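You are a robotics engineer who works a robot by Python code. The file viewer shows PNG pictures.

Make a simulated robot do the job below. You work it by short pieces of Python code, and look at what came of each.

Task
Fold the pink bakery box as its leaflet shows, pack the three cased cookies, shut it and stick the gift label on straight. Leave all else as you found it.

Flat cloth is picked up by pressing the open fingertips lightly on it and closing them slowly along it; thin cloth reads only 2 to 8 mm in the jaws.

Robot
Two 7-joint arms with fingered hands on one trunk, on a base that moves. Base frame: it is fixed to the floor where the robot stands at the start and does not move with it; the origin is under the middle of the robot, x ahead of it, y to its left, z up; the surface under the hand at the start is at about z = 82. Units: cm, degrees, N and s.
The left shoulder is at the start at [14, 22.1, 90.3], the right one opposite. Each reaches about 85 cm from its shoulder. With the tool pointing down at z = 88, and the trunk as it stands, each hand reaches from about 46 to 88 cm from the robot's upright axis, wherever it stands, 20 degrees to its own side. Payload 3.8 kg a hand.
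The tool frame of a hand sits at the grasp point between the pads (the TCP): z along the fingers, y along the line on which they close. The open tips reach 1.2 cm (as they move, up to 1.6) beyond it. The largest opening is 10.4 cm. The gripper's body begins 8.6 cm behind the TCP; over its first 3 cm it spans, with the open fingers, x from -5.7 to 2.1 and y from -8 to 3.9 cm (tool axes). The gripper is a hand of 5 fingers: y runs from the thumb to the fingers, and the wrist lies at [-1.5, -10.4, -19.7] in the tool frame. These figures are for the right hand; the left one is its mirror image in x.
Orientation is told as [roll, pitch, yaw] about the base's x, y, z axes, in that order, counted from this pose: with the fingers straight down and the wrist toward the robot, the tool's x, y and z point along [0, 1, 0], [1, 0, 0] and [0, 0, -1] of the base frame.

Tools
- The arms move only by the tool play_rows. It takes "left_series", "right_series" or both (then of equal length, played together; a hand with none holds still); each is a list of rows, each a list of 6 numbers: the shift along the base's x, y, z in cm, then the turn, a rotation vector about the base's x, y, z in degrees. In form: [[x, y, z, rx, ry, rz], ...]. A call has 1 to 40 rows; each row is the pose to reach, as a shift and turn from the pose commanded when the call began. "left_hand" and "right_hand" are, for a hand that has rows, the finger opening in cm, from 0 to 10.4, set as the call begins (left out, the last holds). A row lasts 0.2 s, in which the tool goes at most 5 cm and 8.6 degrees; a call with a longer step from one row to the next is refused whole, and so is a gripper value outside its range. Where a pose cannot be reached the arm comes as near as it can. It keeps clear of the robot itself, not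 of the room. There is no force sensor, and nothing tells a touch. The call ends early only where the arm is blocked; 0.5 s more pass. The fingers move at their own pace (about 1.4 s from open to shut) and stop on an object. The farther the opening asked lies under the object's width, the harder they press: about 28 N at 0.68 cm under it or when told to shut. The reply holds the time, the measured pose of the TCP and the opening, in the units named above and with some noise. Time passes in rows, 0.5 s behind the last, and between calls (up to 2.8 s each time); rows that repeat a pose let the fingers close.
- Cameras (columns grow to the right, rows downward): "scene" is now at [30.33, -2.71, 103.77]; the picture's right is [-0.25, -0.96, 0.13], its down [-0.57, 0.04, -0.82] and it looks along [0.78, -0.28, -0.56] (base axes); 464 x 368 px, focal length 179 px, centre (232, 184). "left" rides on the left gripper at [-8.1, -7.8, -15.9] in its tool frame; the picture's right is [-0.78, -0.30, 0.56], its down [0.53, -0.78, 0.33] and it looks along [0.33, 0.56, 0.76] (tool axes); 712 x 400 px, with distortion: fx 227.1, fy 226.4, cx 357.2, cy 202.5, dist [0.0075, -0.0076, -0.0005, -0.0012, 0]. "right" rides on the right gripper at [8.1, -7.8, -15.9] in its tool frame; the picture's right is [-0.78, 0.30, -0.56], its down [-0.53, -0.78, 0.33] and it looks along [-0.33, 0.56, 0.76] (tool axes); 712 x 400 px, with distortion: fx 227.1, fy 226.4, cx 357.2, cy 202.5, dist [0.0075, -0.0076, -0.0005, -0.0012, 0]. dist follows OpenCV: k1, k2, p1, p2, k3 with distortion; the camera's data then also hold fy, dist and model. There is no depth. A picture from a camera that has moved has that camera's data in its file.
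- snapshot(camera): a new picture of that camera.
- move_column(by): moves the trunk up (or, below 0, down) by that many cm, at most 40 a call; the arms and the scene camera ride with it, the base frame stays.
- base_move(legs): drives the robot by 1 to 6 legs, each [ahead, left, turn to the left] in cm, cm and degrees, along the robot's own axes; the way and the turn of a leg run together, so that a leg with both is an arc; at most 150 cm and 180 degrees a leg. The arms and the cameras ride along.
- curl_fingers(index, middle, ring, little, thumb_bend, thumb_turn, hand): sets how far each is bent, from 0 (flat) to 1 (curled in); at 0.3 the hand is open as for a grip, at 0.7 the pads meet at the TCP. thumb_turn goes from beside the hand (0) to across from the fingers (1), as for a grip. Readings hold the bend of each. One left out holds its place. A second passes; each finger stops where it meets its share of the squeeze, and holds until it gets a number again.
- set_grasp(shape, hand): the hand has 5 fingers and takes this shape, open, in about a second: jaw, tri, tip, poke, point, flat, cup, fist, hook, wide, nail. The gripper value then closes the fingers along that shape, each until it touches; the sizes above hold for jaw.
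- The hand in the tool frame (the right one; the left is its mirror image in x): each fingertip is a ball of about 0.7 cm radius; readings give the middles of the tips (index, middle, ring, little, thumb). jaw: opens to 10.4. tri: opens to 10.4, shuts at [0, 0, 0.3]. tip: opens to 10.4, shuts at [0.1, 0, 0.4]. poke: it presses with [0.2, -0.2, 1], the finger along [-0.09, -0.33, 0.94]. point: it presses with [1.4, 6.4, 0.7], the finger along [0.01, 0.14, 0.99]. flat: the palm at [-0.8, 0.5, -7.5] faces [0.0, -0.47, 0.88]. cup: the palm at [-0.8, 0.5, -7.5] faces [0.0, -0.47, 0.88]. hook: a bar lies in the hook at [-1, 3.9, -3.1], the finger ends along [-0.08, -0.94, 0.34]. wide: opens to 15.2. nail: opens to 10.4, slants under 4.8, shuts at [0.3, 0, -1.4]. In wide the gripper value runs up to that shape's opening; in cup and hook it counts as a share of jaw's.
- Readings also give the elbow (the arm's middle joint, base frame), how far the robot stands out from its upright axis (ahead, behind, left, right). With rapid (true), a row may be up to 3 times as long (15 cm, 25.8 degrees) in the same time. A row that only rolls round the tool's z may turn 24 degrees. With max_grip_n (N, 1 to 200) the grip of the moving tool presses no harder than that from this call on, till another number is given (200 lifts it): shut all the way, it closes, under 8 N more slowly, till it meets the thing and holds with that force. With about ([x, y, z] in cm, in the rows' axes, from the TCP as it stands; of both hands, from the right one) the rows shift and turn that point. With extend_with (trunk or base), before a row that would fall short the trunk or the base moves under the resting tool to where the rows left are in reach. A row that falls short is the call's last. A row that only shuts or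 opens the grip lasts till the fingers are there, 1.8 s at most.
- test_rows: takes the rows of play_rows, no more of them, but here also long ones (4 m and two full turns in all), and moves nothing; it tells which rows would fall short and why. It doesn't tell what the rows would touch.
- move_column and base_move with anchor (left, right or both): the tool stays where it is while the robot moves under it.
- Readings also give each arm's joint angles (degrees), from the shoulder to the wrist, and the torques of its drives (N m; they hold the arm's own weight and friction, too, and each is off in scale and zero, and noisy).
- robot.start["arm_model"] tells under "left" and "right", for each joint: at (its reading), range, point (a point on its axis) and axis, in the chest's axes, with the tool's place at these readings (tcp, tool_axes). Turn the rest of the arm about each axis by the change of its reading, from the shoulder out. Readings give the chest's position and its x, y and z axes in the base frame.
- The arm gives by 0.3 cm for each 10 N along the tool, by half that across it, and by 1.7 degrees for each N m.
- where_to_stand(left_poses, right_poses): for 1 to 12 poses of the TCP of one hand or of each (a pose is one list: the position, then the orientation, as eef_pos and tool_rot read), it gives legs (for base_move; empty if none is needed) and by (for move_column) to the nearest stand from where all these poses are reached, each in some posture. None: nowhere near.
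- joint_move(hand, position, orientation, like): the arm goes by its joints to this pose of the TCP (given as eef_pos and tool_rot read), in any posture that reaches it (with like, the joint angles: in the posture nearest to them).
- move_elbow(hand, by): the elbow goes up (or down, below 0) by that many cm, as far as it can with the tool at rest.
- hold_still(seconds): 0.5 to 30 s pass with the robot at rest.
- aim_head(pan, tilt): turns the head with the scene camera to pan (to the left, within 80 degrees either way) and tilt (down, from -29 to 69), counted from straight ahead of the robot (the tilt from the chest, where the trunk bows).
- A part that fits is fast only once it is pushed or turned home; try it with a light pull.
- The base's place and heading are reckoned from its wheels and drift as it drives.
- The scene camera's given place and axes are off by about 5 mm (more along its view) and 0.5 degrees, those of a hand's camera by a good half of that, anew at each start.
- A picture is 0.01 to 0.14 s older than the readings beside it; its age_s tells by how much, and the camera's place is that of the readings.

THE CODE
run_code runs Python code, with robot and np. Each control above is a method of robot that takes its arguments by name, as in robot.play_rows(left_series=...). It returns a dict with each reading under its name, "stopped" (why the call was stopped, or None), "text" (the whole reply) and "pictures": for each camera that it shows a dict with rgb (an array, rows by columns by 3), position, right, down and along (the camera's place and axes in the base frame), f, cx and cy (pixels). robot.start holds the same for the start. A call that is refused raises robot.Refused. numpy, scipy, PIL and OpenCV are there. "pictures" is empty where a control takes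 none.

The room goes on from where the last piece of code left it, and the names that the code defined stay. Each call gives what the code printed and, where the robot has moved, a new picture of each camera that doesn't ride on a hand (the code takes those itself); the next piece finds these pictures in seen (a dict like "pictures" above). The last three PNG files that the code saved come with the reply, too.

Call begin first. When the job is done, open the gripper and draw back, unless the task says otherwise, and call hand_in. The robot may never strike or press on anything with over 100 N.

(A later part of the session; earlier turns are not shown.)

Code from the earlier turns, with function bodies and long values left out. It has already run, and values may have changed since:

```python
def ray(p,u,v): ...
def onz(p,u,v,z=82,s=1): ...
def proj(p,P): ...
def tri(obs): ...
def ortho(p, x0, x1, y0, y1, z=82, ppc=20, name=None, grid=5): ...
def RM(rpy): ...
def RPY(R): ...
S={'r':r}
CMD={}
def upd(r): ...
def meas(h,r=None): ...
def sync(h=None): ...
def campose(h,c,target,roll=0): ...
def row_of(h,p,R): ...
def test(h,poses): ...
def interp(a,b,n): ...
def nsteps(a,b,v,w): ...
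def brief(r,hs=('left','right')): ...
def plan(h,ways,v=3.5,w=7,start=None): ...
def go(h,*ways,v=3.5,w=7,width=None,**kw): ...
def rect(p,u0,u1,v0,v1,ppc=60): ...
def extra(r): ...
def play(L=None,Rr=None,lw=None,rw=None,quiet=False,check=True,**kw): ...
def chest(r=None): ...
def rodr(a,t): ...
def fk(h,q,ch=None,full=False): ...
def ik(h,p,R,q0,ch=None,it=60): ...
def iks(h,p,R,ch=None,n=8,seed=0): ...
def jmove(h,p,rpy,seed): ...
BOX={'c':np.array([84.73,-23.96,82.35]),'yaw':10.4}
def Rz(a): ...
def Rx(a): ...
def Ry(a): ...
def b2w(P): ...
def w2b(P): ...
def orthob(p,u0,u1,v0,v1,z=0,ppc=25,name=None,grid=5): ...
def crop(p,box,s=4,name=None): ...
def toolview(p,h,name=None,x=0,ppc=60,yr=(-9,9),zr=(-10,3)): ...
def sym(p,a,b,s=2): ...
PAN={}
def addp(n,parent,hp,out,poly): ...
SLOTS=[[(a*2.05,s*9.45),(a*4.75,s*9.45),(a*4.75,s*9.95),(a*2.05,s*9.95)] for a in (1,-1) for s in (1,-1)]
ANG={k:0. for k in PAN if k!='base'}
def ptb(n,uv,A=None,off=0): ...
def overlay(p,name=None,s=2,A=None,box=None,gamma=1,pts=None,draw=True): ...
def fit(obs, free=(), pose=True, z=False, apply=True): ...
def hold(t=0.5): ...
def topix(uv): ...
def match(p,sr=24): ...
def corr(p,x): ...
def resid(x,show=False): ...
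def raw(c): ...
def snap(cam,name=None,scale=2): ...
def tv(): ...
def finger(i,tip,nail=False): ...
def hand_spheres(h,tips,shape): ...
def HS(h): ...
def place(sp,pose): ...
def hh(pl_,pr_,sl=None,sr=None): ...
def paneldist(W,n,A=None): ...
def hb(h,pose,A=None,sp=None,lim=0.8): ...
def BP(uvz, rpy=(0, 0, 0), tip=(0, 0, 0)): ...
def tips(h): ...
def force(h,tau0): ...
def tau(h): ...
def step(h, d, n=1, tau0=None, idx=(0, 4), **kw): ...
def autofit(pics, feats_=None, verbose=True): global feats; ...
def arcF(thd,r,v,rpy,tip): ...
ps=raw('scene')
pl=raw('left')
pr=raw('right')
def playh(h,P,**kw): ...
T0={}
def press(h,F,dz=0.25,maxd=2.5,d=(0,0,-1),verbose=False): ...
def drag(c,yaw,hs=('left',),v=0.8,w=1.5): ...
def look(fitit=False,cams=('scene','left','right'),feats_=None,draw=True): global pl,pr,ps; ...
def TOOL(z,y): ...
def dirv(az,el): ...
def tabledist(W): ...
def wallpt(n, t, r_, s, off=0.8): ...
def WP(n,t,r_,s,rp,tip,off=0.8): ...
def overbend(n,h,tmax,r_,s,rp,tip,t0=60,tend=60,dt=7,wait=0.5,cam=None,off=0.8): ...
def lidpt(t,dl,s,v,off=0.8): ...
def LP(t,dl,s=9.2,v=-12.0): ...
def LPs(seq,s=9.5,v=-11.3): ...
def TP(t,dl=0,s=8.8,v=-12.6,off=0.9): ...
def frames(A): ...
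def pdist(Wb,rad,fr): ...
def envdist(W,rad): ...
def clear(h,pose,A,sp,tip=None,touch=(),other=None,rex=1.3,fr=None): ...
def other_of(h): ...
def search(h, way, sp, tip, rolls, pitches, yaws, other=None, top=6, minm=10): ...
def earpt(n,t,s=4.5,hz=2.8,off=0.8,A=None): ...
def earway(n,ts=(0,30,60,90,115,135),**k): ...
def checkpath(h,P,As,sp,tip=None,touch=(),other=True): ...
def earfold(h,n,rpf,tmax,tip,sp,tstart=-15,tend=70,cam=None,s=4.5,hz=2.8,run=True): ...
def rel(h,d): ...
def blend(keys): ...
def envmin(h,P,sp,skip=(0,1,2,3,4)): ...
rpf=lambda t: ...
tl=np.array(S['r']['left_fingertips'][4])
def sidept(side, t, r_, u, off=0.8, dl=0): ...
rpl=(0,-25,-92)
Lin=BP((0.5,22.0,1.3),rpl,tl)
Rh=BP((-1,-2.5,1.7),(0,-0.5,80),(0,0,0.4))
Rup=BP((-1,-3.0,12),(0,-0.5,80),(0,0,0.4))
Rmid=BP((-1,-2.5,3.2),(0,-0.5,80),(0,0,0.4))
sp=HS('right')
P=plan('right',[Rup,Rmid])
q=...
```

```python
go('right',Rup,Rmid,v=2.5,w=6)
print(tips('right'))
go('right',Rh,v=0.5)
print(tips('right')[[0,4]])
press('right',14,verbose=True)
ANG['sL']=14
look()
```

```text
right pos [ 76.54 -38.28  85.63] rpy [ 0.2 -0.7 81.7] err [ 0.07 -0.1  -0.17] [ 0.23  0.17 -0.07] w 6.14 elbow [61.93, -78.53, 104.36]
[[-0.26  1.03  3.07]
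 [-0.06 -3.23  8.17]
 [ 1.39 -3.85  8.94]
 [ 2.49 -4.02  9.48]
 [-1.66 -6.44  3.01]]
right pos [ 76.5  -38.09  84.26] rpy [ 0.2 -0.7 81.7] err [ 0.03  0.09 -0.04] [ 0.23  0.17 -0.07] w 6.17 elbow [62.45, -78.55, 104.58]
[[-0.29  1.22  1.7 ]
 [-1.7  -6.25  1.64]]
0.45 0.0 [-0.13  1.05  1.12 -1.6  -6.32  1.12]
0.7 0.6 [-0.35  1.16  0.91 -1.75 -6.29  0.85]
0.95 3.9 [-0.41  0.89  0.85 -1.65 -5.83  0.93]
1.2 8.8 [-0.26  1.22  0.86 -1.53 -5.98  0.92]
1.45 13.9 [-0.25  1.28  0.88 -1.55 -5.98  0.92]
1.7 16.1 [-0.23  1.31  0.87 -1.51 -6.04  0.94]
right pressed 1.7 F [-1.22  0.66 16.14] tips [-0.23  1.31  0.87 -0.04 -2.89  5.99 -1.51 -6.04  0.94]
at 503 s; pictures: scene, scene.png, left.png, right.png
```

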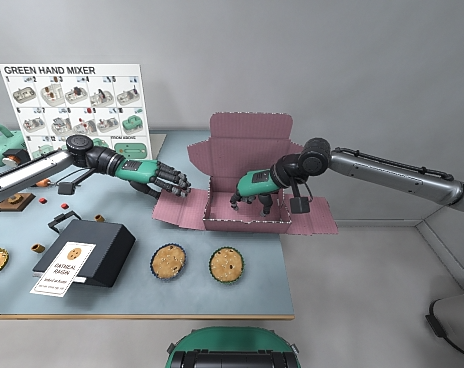

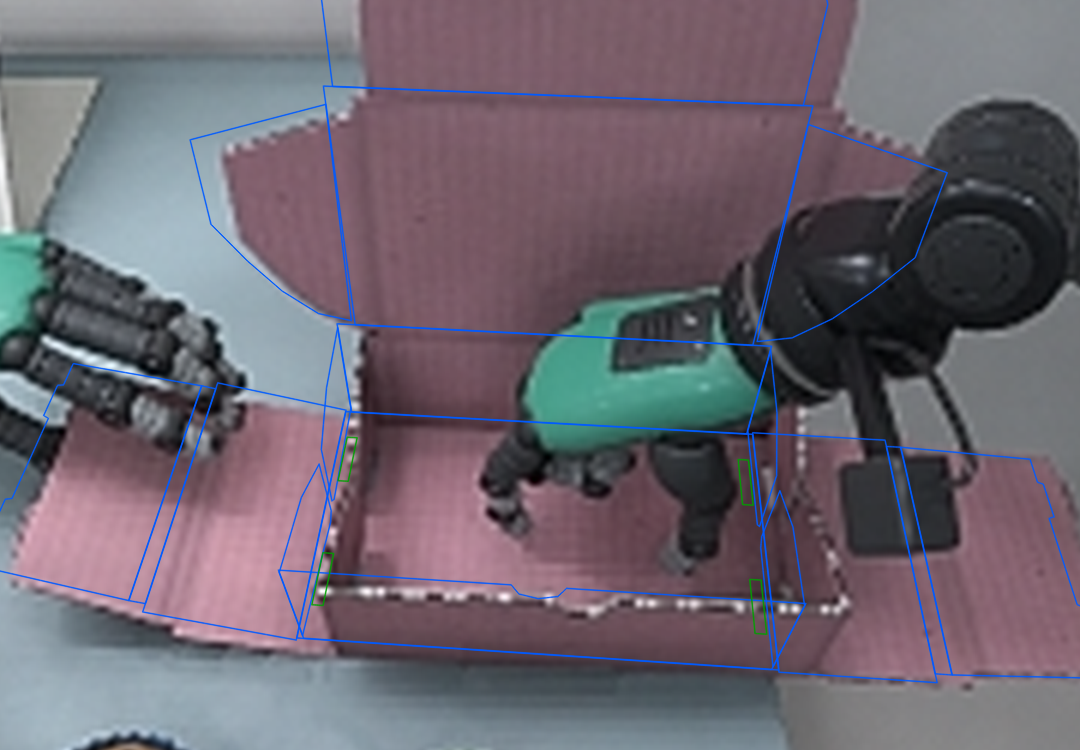

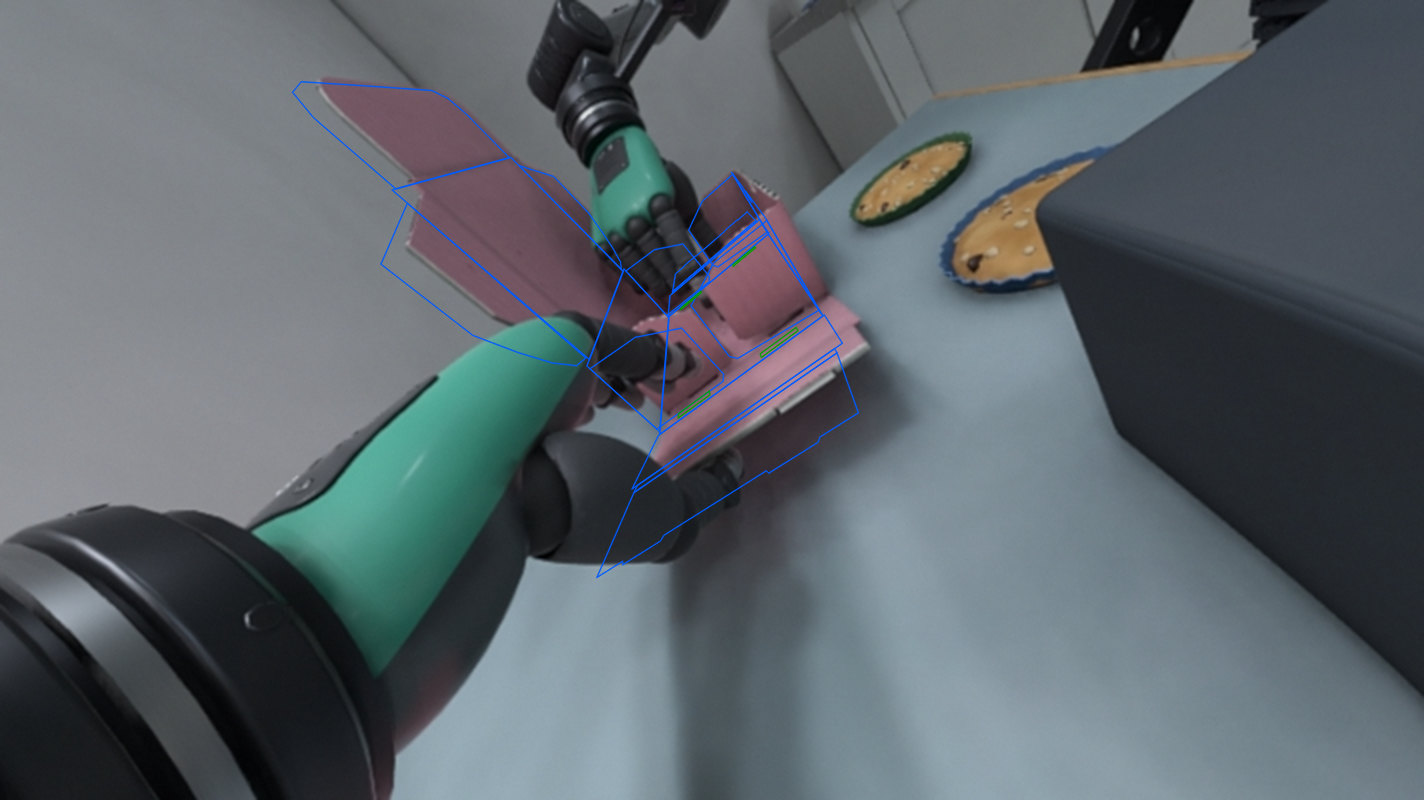

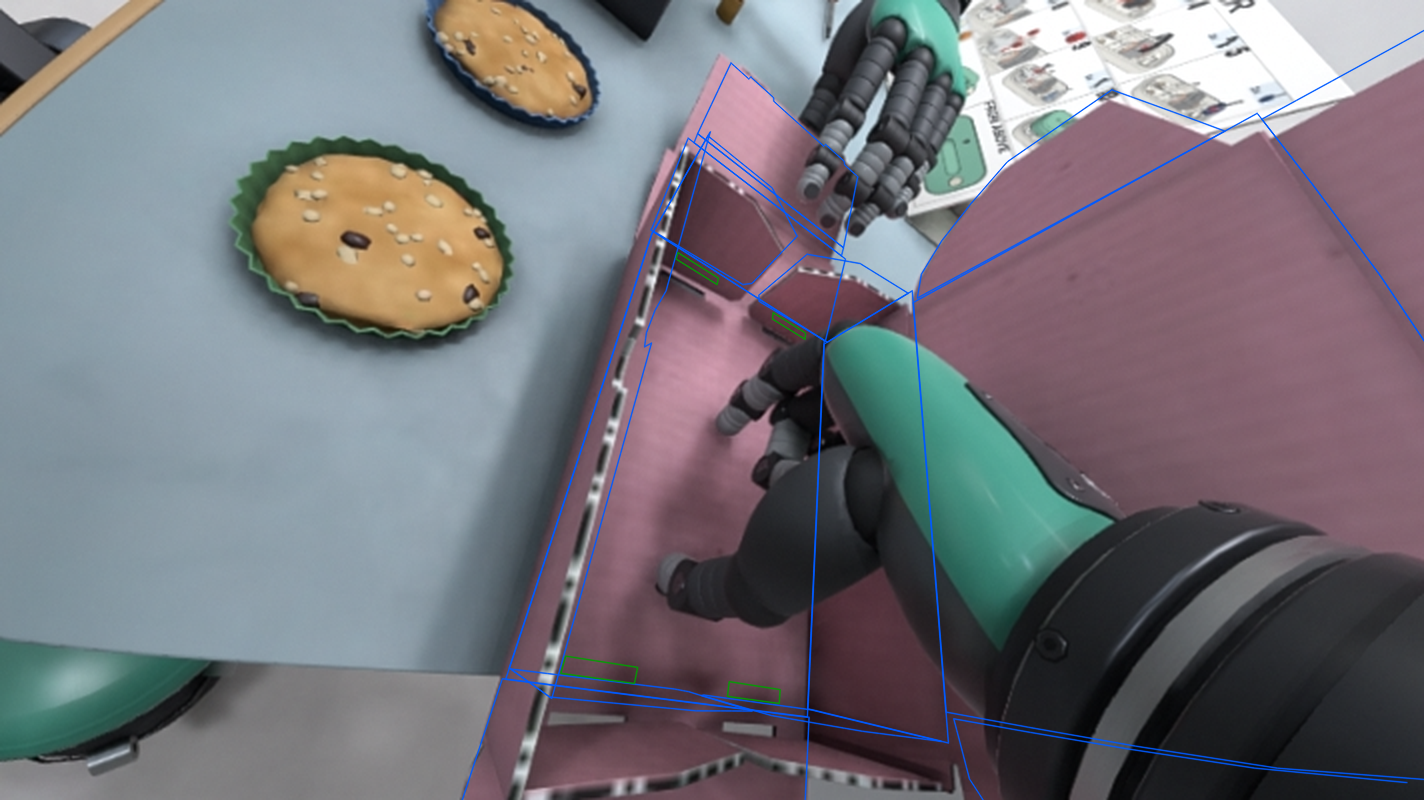

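```python
for n in PAN: print(n,np.round(PAN[n][3],2).tolist())
print(SLOTS)
sb=S['sbox']; o=lambda x,y:(x+sb[0]*6,y+sb[1]*6)
obs=[(pr,2,'base',(3.4,-9.7),(749,730)),(pr,2,'base',(-2.05,-9.7),(625,720)),(pr,2,'base',(-2.05,9.7),(704,295)),
(ps,6,'F',(-12.9,10),o(320,592)),(ps,6,'F',(-12.9,-10),o(848,606)),(pl,2,'F',(-12.9,10),(778,203)),(pl,2,'F',(-6.4,10),(831,294))]
fit(obs,free=('F',))
look()
```

```text
base [[-6.4, -10.3], [6.4, -10.3], [6.4, 10.3], [-6.4, 10.3]]
F [[-6.4, 10.0], [-12.85, 10.0], [-12.85, 1.05], [-12.1, 0.75], [-11.8, 0.0], [-12.1, -0.75], [-12.85, -1.05], [-12.85, -10.0], [-6.4, -10.0]]
B [[6.4, 10.0], [12.9, 10.0], [12.9, -10.0], [6.4, -10.0]]
lid [[12.9, 9.15], [25.5, 9.15], [25.5, -9.15], [12.9, -9.15]]
tuck [[25.5, 8.8], [29.5, 8.8], [30.8, 8.25], [31.4, 6.8], [31.4, -6.8], [30.8, -8.25], [29.5, -8.8], [25.5, -8.8]]
eFL [[-6.7, 10.0], [-6.7, 15.6], [-7.1, 15.95], [-11.1, 15.95], [-12.4, 13.5], [-12.65, 10.0]]
eBL [[6.7, 10.0], [6.7, 15.6], [7.1, 15.95], [11.1, 15.95], [12.4, 13.5], [12.65, 10.0]]
sL [[-6.5, 10.3], [-6.5, 16.85], [6.5, 16.85], [6.5, 10.3]]
tL [[-6.1, 16.85], [-6.1, 17.55], [6.1, 17.55], [6.1, 16.85]]
iL [[-6.1, 17.55], [-5.8, 23.75], [-4.4, 23.75], [-4.3, 24.0], [-2.4, 24.0], [-2.3, 23.75], [2.3, 23.75], [2.4, 24.0], [4.3, 24.0], [4.4, 23.75], [5.8, 23.75], [6.1, 17.55]]
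wL [[13.15, 9.3], [13.5, 10.8], [14.8, 12.3], [16.5, 13.6], [18.5, 14.85], [22.8, 14.85], [24.7, 9.15]]
eFR [[-6.7, -10.0], [-6.7, -15.6], [-7.1, -15.95], [-11.1, -15.95], [-12.4, -13.5], [-12.65, -10.0]]
eBR [[6.7, -10.0], [6.7, -15.6], [7.1, -15.95], [11.1, -15.95], [12.4, -13.5], [12.65, -10.0]]
sR [[-6.5, -10.3], [-6.5, -16.85], [6.5, -16.85], [6.5, -10.3]]
tR [[-6.1, -16.85], [-6.1, -17.55], [6.1, -17.55], [6.1, -16.85]]
iR [[-6.1, -17.55], [-5.8, -23.75], [-4.4, -23.75], [-4.3, -24.0], [-2.4, -24.0], [-2.3, -23.75], [2.3, -23.75], [2.4, -24.0], [4.3, -24.0], [4.4, -23.75], [5.8, -23.75], [6.1, -17.55]]
wR [[13.15, -9.3], [13.5, -10.8], [14.8, -12.3], [16.5, -13.6], [18.5, -14.85], [22.8, -14.85], [24.7, -9.15]]
[[(2.05, 9.45), (4.75, 9.45), (4.75, 9.95), (2.05, 9.95)], [(2.05, -9.45), (4.75, -9.45), (4.75, -9.95), (2.05, -9.95)], [(-2.05, 9.45), (-4.75, 9.45), (-4.75, 9.95), (-2.05, 9.95)], [(-2.05, -9.45), (-4.75, -9.45), (-4.75, -9.95), (-2.05, -9.95)]]
shift [-0.41 -1.36  0.    2.36] {'F': np.float64(84.5)} res [0.08 0.08 0.24 0.16 0.09 0.36 0.27]
{'c': array([ 76.98, -37.01,  82.2 ]), 'yaw': np.float64(4.132292364241076)}
at 503 s; pictures: scene.png, left.png, right.png
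```

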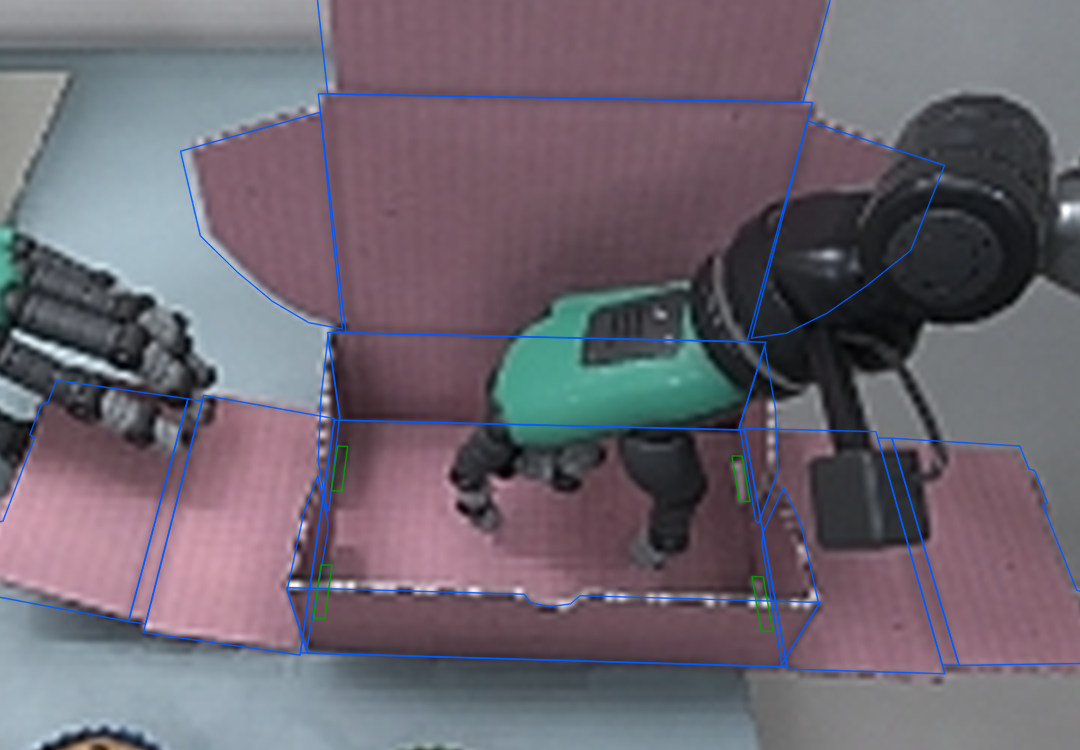

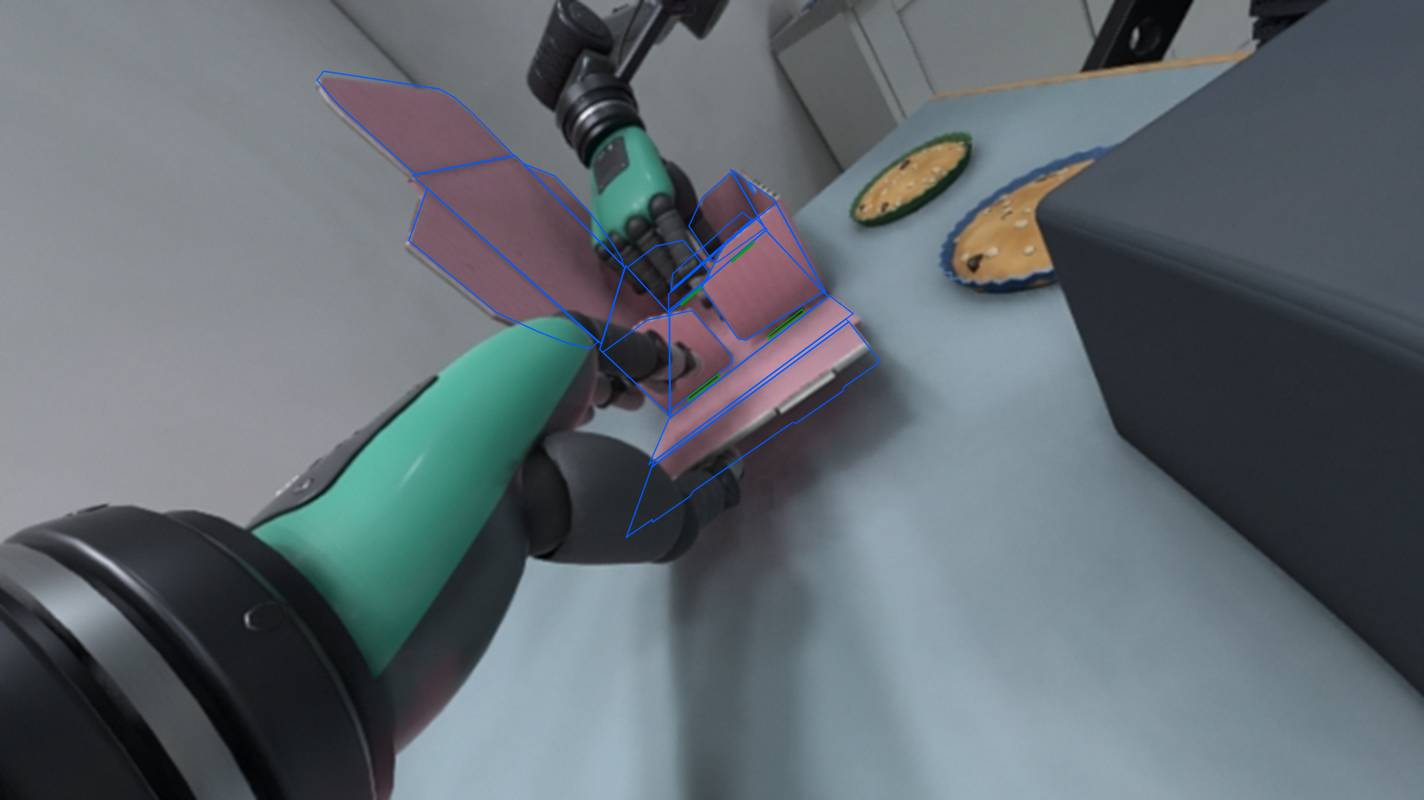

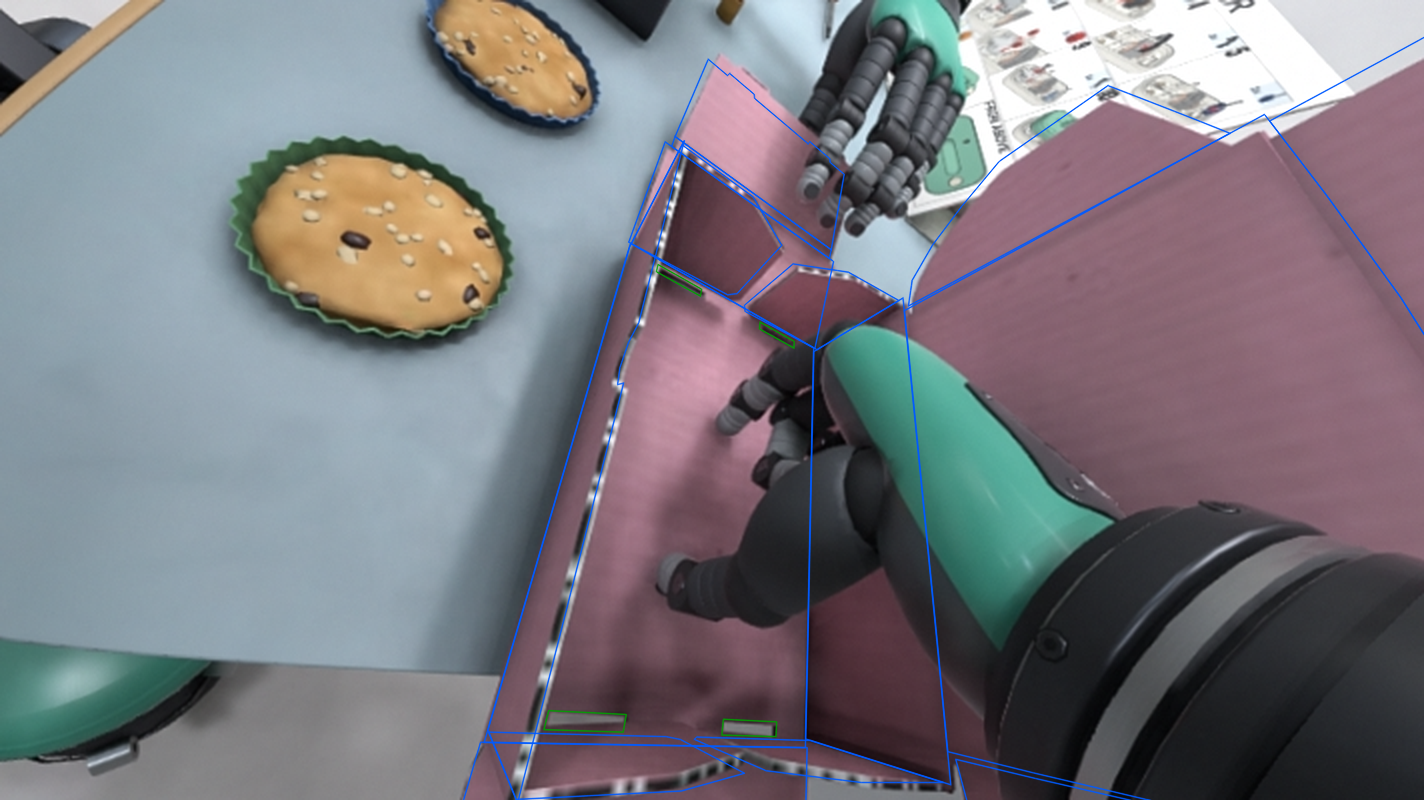

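```python
obs=[(pl,2,'iL',(-5.8,23.75),(870,347)),(pl,2,'sL',(-6.5,16.85),(861,318)),(pr,2,'iL',(-5.8,23.75),(722,56)),(pr,2,'sL',(-6.5,16.85),(668,150))]
fit(obs,free=('sL','iL'),pose=False)
print(tips('left'),S['r']['left_fingertips'],tl)
print({k:v for k,v in S['r'].items() if 'bend' in k or 'curl' in k})
print(ptb('iL',(0,23.75)))
overlay(pl,'left',s=5,box=(300,130,470,300),draw=False,gamma=0.7)
```

```text
shift [0. 0. 0. 0.] {'sL': np.float64(10.8), 'iL': np.float64(13.5)} res [0.13 0.18 0.55 0.39]
{'c': array([ 76.98, -37.01,  82.2 ]), 'yaw': np.float64(4.132292364241076)}
[[ 1.09 16.49  4.7 ]
 [ 2.9  16.03  4.62]
 [ 4.66 16.09  5.09]
 [ 6.29 17.39  6.51]
 [ 1.42 21.86  2.6 ]] [[-0.73, 6.41, 0.08], [1.11, 6.67, 0.29], [2.86, 6.7, -0.22], [4.39, 6.02, -2.11], [-0.8, 0.65, -0.3]] [-0.58 -1.08  0.36]
{'left_bend': [0.26, 0.25, 0.25, 0.25, 0.79, 0.98], 'right_bend': [0.47, 0.93, 0.95, 0.96, 0.47, 1.0]}
[[ 0.   23.08  3.9 ]]
at 503 s; pictures: left.png
```

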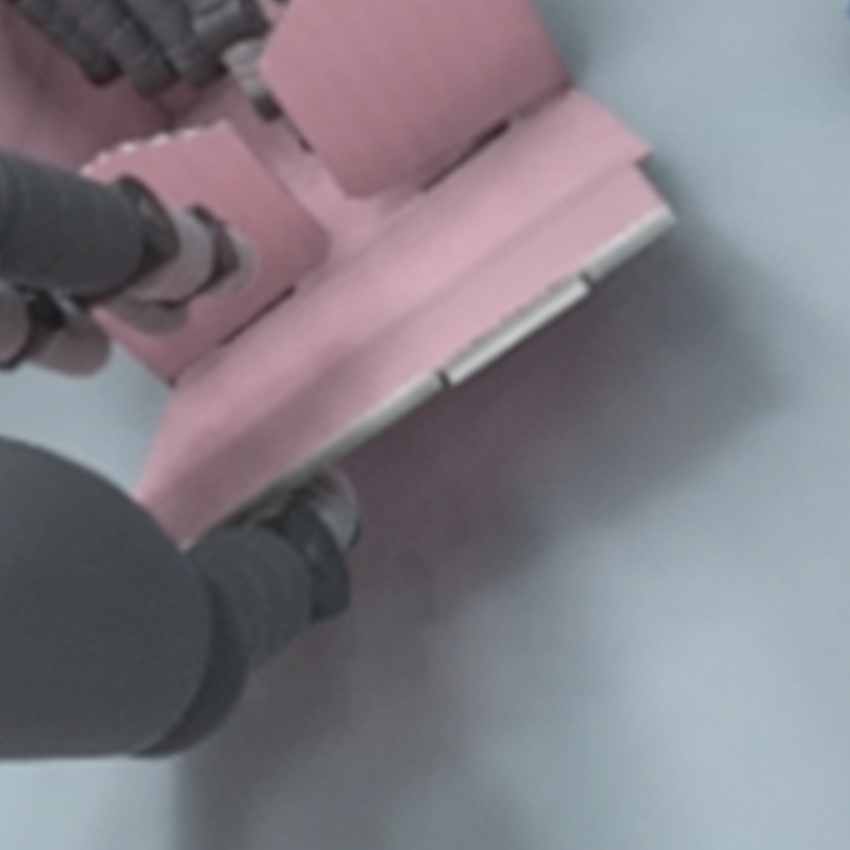

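```python
ANG.update(tL=6.5,iL=6.5)
tl=np.array(S['r']['left_fingertips'][4]); spl=HS('left')
cur_rpy=RPY(Rz(-BOX['yaw'])@CMD['left'][1]); print(cur_rpy)
def pathA(p1,u1,ya1=-92,tend=90,r_=11.6,dlmax=40):
    P=[];As=[]
    for t in np.linspace(14,tend,20):
        s=np.clip((t-14)/45,0,1)
        pt,A=sidept('L',t,r_,1.4+(u1-1.4)*s,0.8,min(dlmax,1.1*t))
        P.append(BP(pt,(0,-25+(p1+25)*s,cur_rpy[2]+(ya1-cur_rpy[2])*s),tl)); As.append(A)
    return P,As
for p1 in (-25,-35,-45,-55):
  for u1 in (-2,-3):
    P,As=pathA(p1,u1); print(p1,u1,end=' '); checkpath('left',P,As,spl,tl,('iL',))
    q=S['r']['left_joint angles']; 
    q,e,m=ik('left',*P[-1],q); print('   ',q.round(),round(e,2),round(m), hh(P[-1],CMD['right']))
print(np.round([sidept('L',t,11.6,0,0.8,min(40,1.1*t))[0] for t in (14,30,50,70,90)],1))
```

```text
[  0.   -25.   -94.36]
-25 -2 min clearance 0.28 ('hand', 'middle') at 19 of 20
    [ 48.  44. -33. 109. 107. -72. -51.] 0.0 35 (np.float64(1.8), 'middle', 'palm')
-25 -3 min clearance 0.41 ('hand', 'middle') at 19 of 20
    [ 46.  45. -32. 112. 107. -71. -50.] 0.0 32 (np.float64(1.9), 'middle', 'palm')
-35 -2 min clearance 0.66 ('wL', 'little') at 4 of 20
    [ 37.  38. -23. 108. 109. -74. -57.] 0.0 36 (np.float64(2.9), 'middle', 'palm')
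-35 -3 min clearance 0.67 ('iL', 'thumb') at 0 of 20
    [ 36.  39. -22. 110. 109. -73. -57.] 0.0 34 (np.float64(2.9), 'middle', 'palm')
-45 -2 min clearance 0.67 ('iL', 'thumb') at 0 of 20
    [ 30.  31. -16. 105. 112. -76. -63.] 0.0 39 (np.float64(3.9), 'middle', 'palm')
-45 -3 min clearance 0.67 ('iL', 'thumb') at 0 of 20
    [ 28.  32. -15. 107. 112. -76. -63.] 0.0 37 (np.float64(4.0), 'middle', 'palm')
-55 -2 min clearance 0.67 ('iL', 'thumb') at 0 of 20
    [ 26.  25. -10. 101. 116. -79. -69.] 0.0 36 (np.float64(4.6), 'thumb', 'index')
-55 -3 min clearance 0.67 ('iL', 'thumb') at 0 of 20
    [ 24.  25. -10. 104. 116. -78. -69.] 0.0 37 (np.float64(4.9), 'thumb', 'index')
[[ 0.  21.5  3.2]
 [ 0.  19.2  7.3]
 [ 0.  15.6 10. ]
 [ 0.  11.9 11.3]
 [ 0.   8.  11.1]]
at 503 s; pictures: none, as the robot has not moved
```

```python
step('right',(0,0,-0.4),1,T0['right'])
P,As=pathA(-45,-2.5)
T0['left']=tau('left')
go('left',*P[:13],v=1.5,w=4)
ANG.update({k:As[12][k] for k in ('sL','tL','iL')}); print(ANG)
print(tips('left'),S['r']['left_bend'],force('left',T0['left']))
look()
```

```text
cmd [-0.6  -1.13 -0.  ] err [-0.03  0.48  1.28] tips [0.18 2.92 0.92] [-1.38 -4.49  0.94] F [-1.6  1.8 23.5]
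left pos [ 74.4  -23.47  92.21] rpy [  0.  -45.  -87.9] err [ 0.09  0.03 -0.24] [ 0.   -0.   -0.03] w 4.29 elbow [44.71, 10.62, 101.79]
{'F': np.float64(84.52806185876071), 'B': 91, 'lid': -2, 'tuck': 0.0, 'eFL': 93, 'eBL': 91, 'sL': np.float64(62.0), 'tL': 20.0, 'iL': 20.0, 'wL': 0.0, 'eFR': 91, 'eBR': 90, 'sR': 0.0, 'tR': 0.0, 'iR': 0.0, 'wR': 0.0}
[[-2.49  9.13 14.49]
 [-0.66  8.74 14.52]
 [ 1.1   9.01 14.9 ]
 [ 2.69 10.77 15.76]
 [-2.41 13.47 10.68]] [0.26, 0.25, 0.25, 0.25, 0.79, 0.98] [-0.44  0.43  0.95]
at 508 s; pictures: scene, scene.png, left.png, right.png
```

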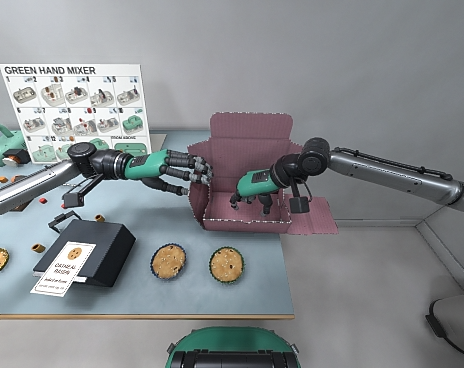

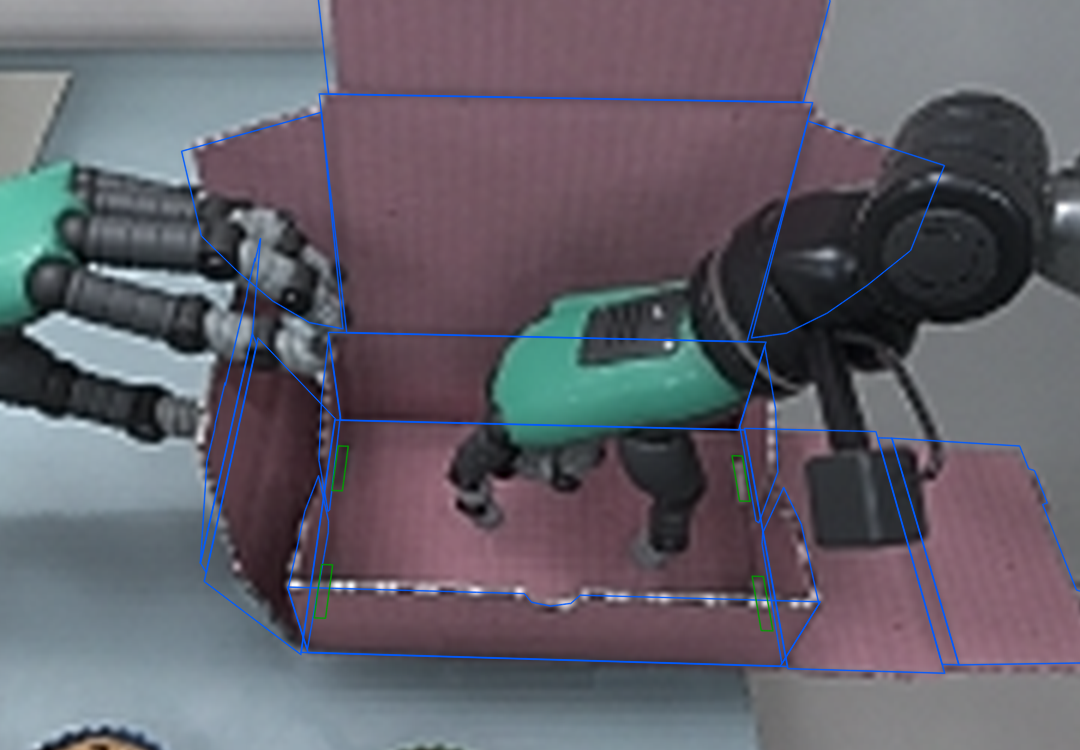

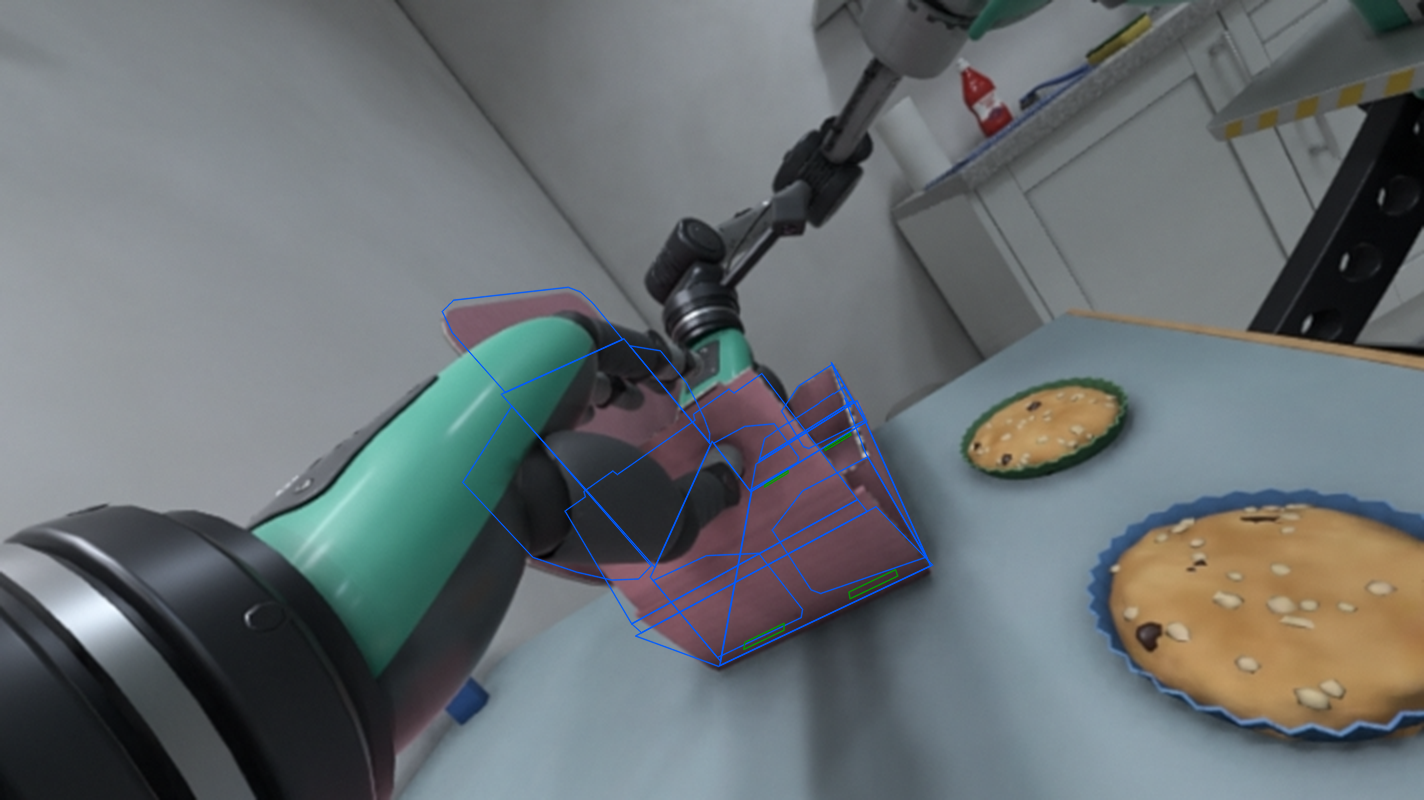

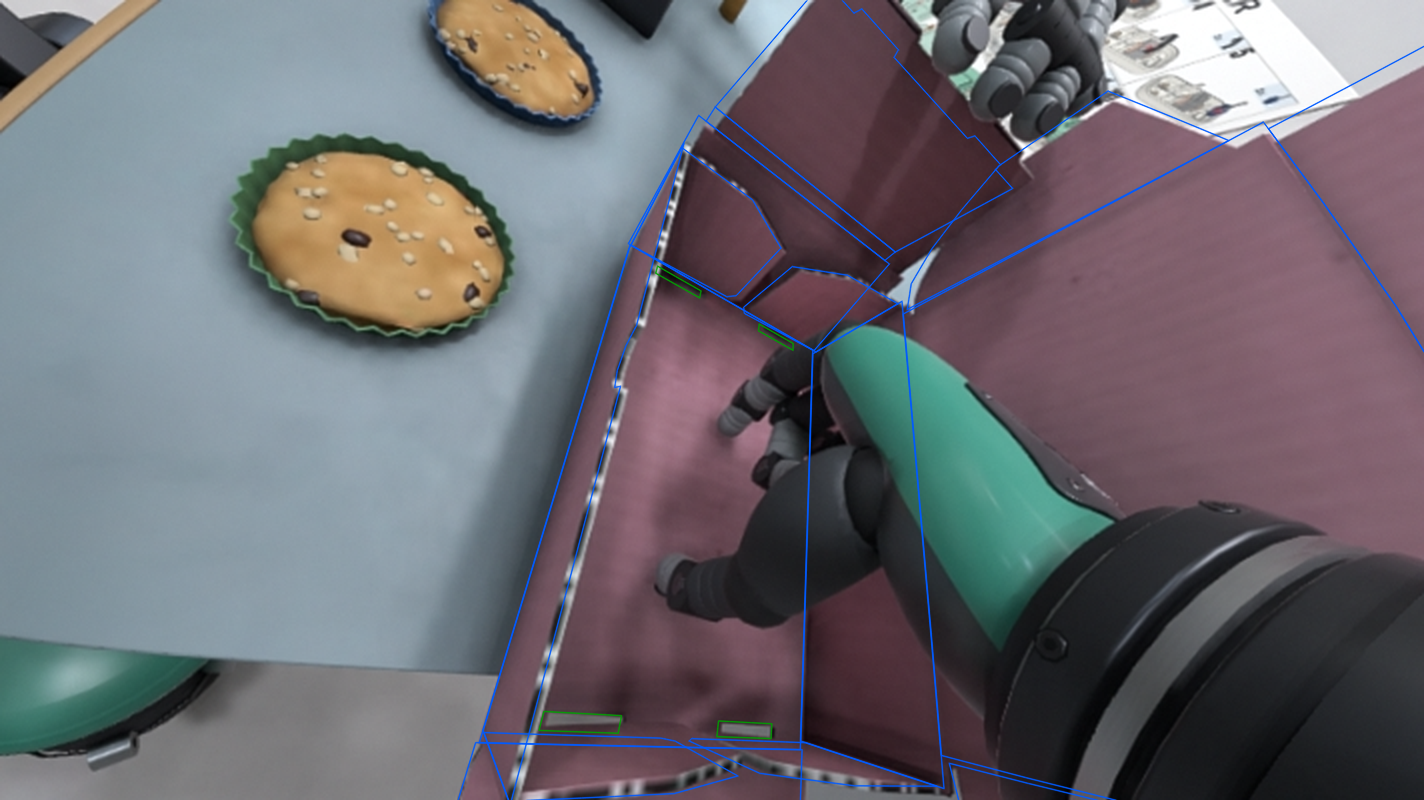

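```python
P=[];As=[]
for t in np.linspace(72,90,6):
    pt,A=sidept('L',t,11.4,-2.5,0.8,28)
    P.append(BP(pt,(0,-45,-92),tl)); As.append(A)
checkpath('left',P,As,spl,tl,('iL',))
go('left',*P,v=1.0,w=4)
ANG.update({k:As[-1][k] for k in ('sL','tL','iL')})
print(tips('left'),S['r']['left_bend'],force('left',T0['left']))
look()
```

```text
min clearance 2.41 ('iL', 'thumb') at 5 of 6
left pos [ 74.66 -28.04  92.79] rpy [  0.  -45.  -87.9] err [ 0.03 -0.08 -0.05] [ 0.   -0.   -0.03] w 4.31 elbow [46.49, 8.9, 100.01]
[[-2.56  4.56 15.07]
 [-0.73  4.16 15.1 ]
 [ 1.03  4.44 15.48]
 [ 2.62  6.2  16.34]
 [-2.48  8.9  11.26]] [0.26, 0.25, 0.25, 0.25, 0.79, 0.98] [-1.17  4.01  1.92]
at 509 s; pictures: scene, scene.png, left.png, right.png
```

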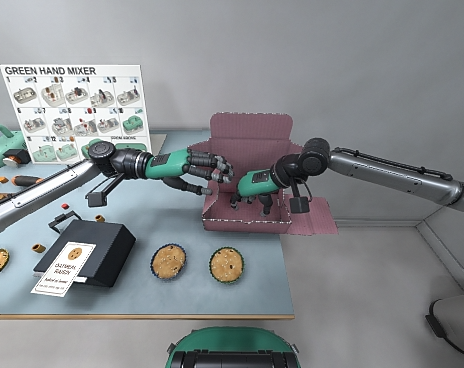

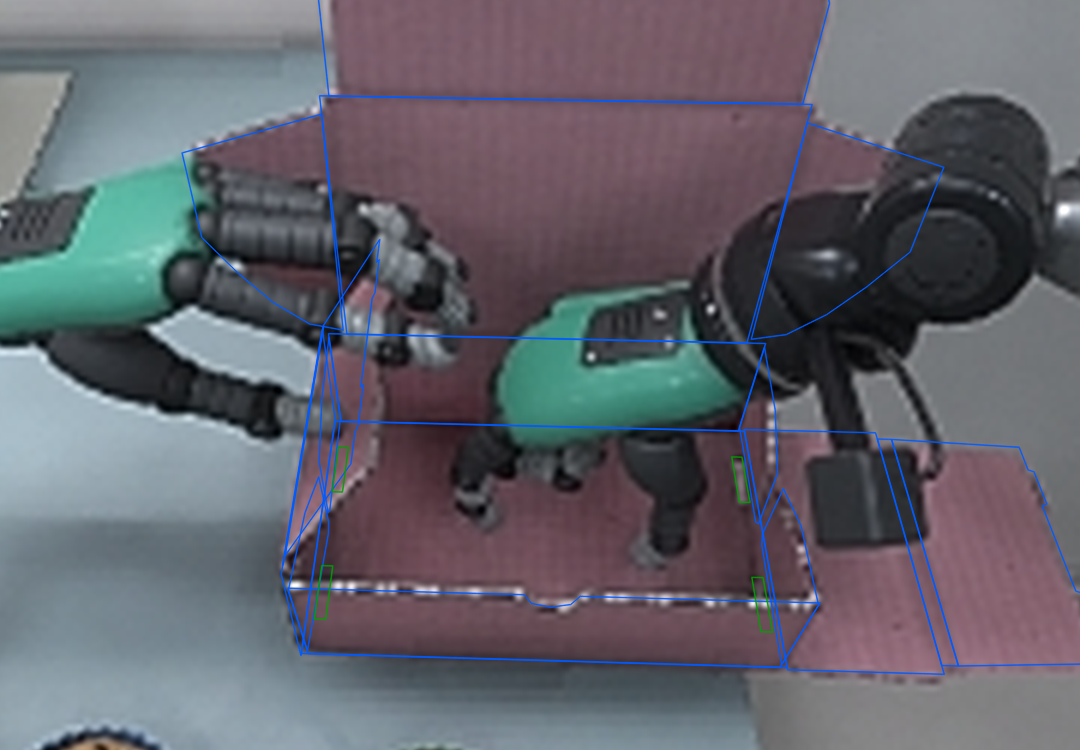

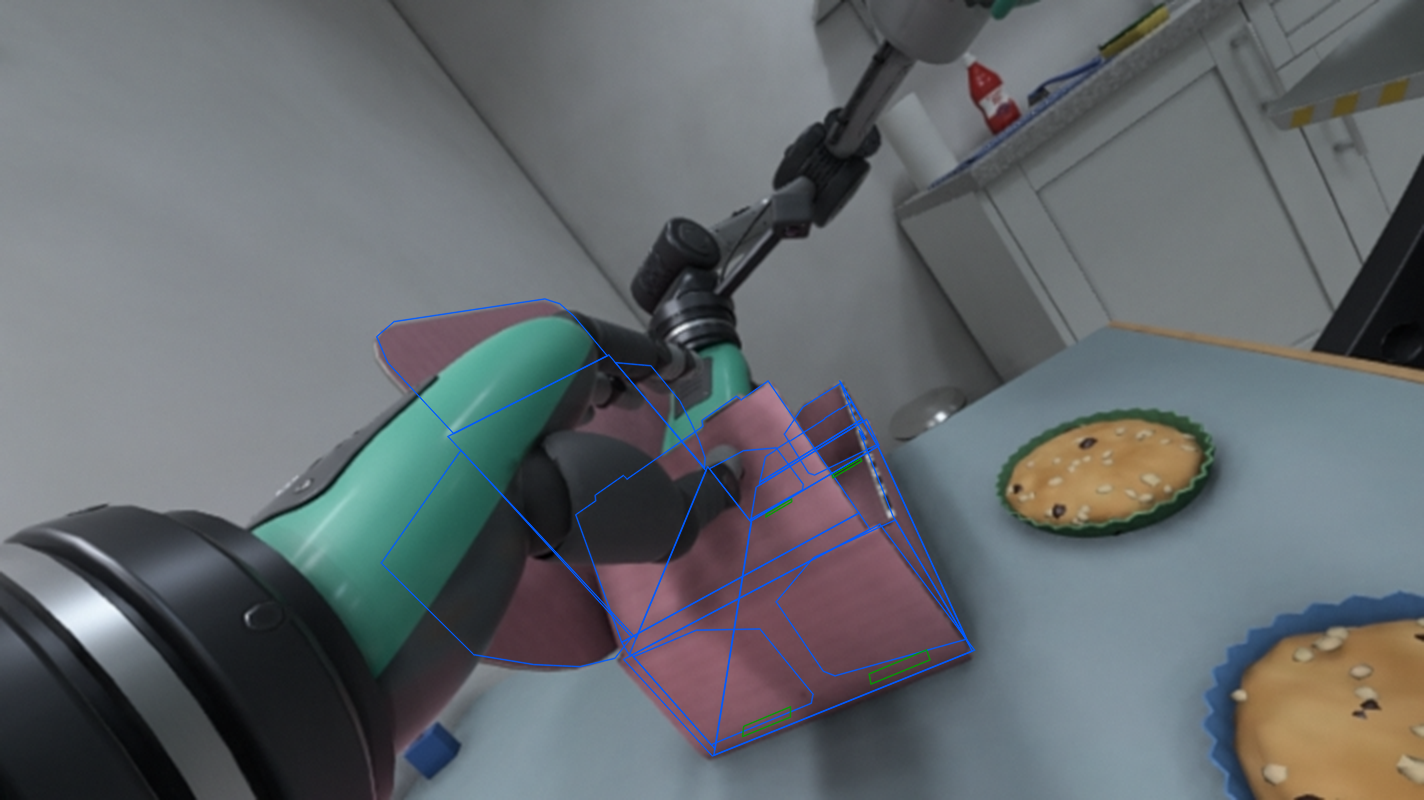

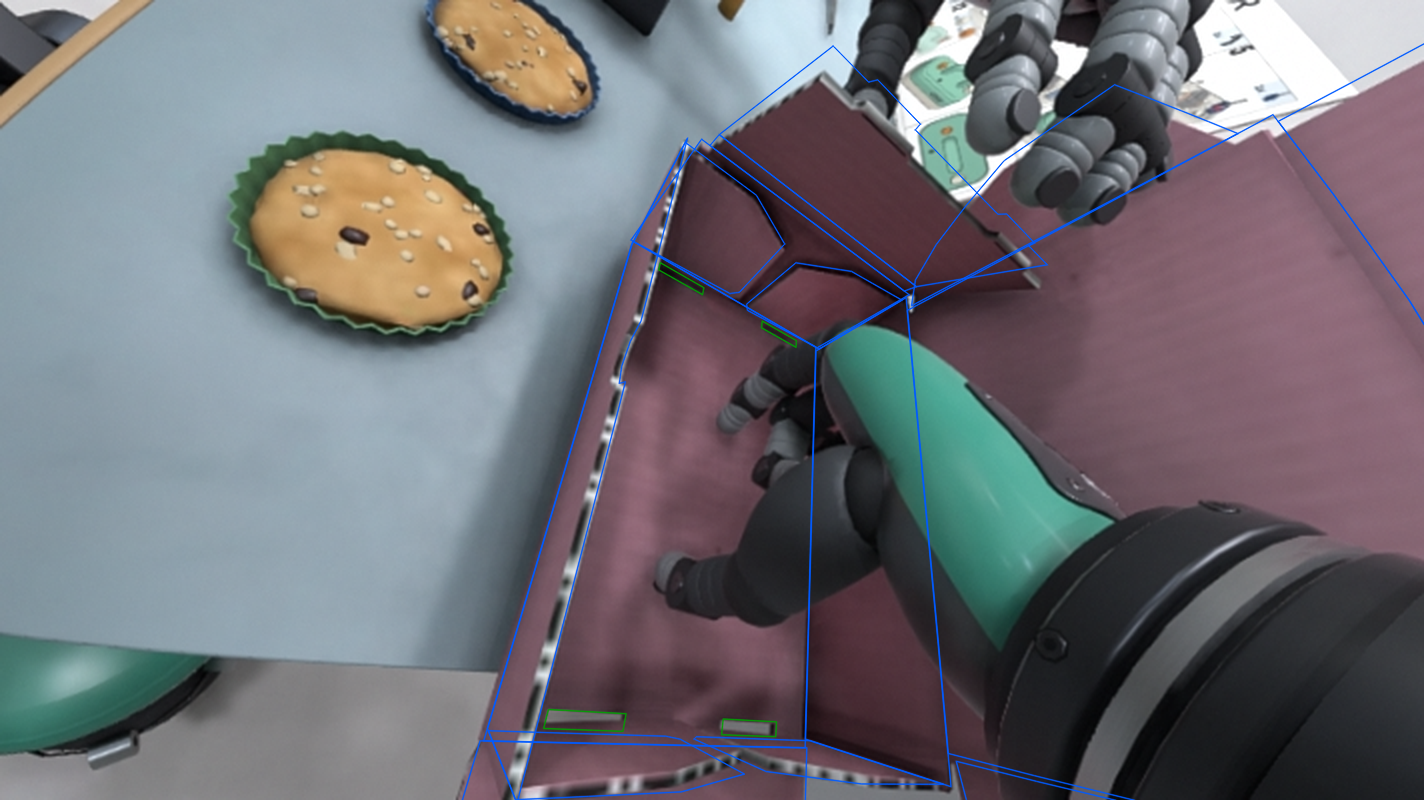

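```python
P=[]
for t in np.linspace(85,35,11):
    pt,A=sidept('L',t,11.4,-2.5,0.8,max(0,28-(90-t)*0.7))
    P.append(BP(pt,(0,-45,-92),tl))
print(w2b(P[-1][0]),envmin('left',P[-1]) if 0 else '')
checkpath('left',P,dict(ANG,sL=60,tL=0,iL=0),spl,tl,('iL',))
print([round(float(envdist(place(spl,p)[:,:3],spl[:,3]).min()),1) for p in P])
```

```text
[-1.69 20.37  5.13] 
min clearance -0.82 ('iL', 'middle') at 10 of 11
[6.2, 6.2, 6.0, 5.6, 5.1, 4.5, 3.8, 2.9, 2.2, 1.4, 0.6]
at 509 s; pictures: none, as the robot has not moved
```

```python
go('left',*P[:7],v=1.2,w=4)
ANG.update(sL=57,tL=2,iL=2)
print(tips('left'))
look()
```

```text
left pos [ 74.19 -19.62  90.35] rpy [  0.1 -45.  -87.9] err [ 0.16 -0.04 -0.2 ] [ 0.   -0.07  0.04] w 4.23 elbow [43.32, 10.3, 99.64]
[[-2.42 12.99 12.63]
 [-0.6  12.59 12.66]
 [ 1.16 12.87 13.05]
 [ 2.75 14.63 13.9 ]
 [-2.28 17.24  8.91]]
at 512 s; pictures: scene, scene.png, left.png, right.png
```

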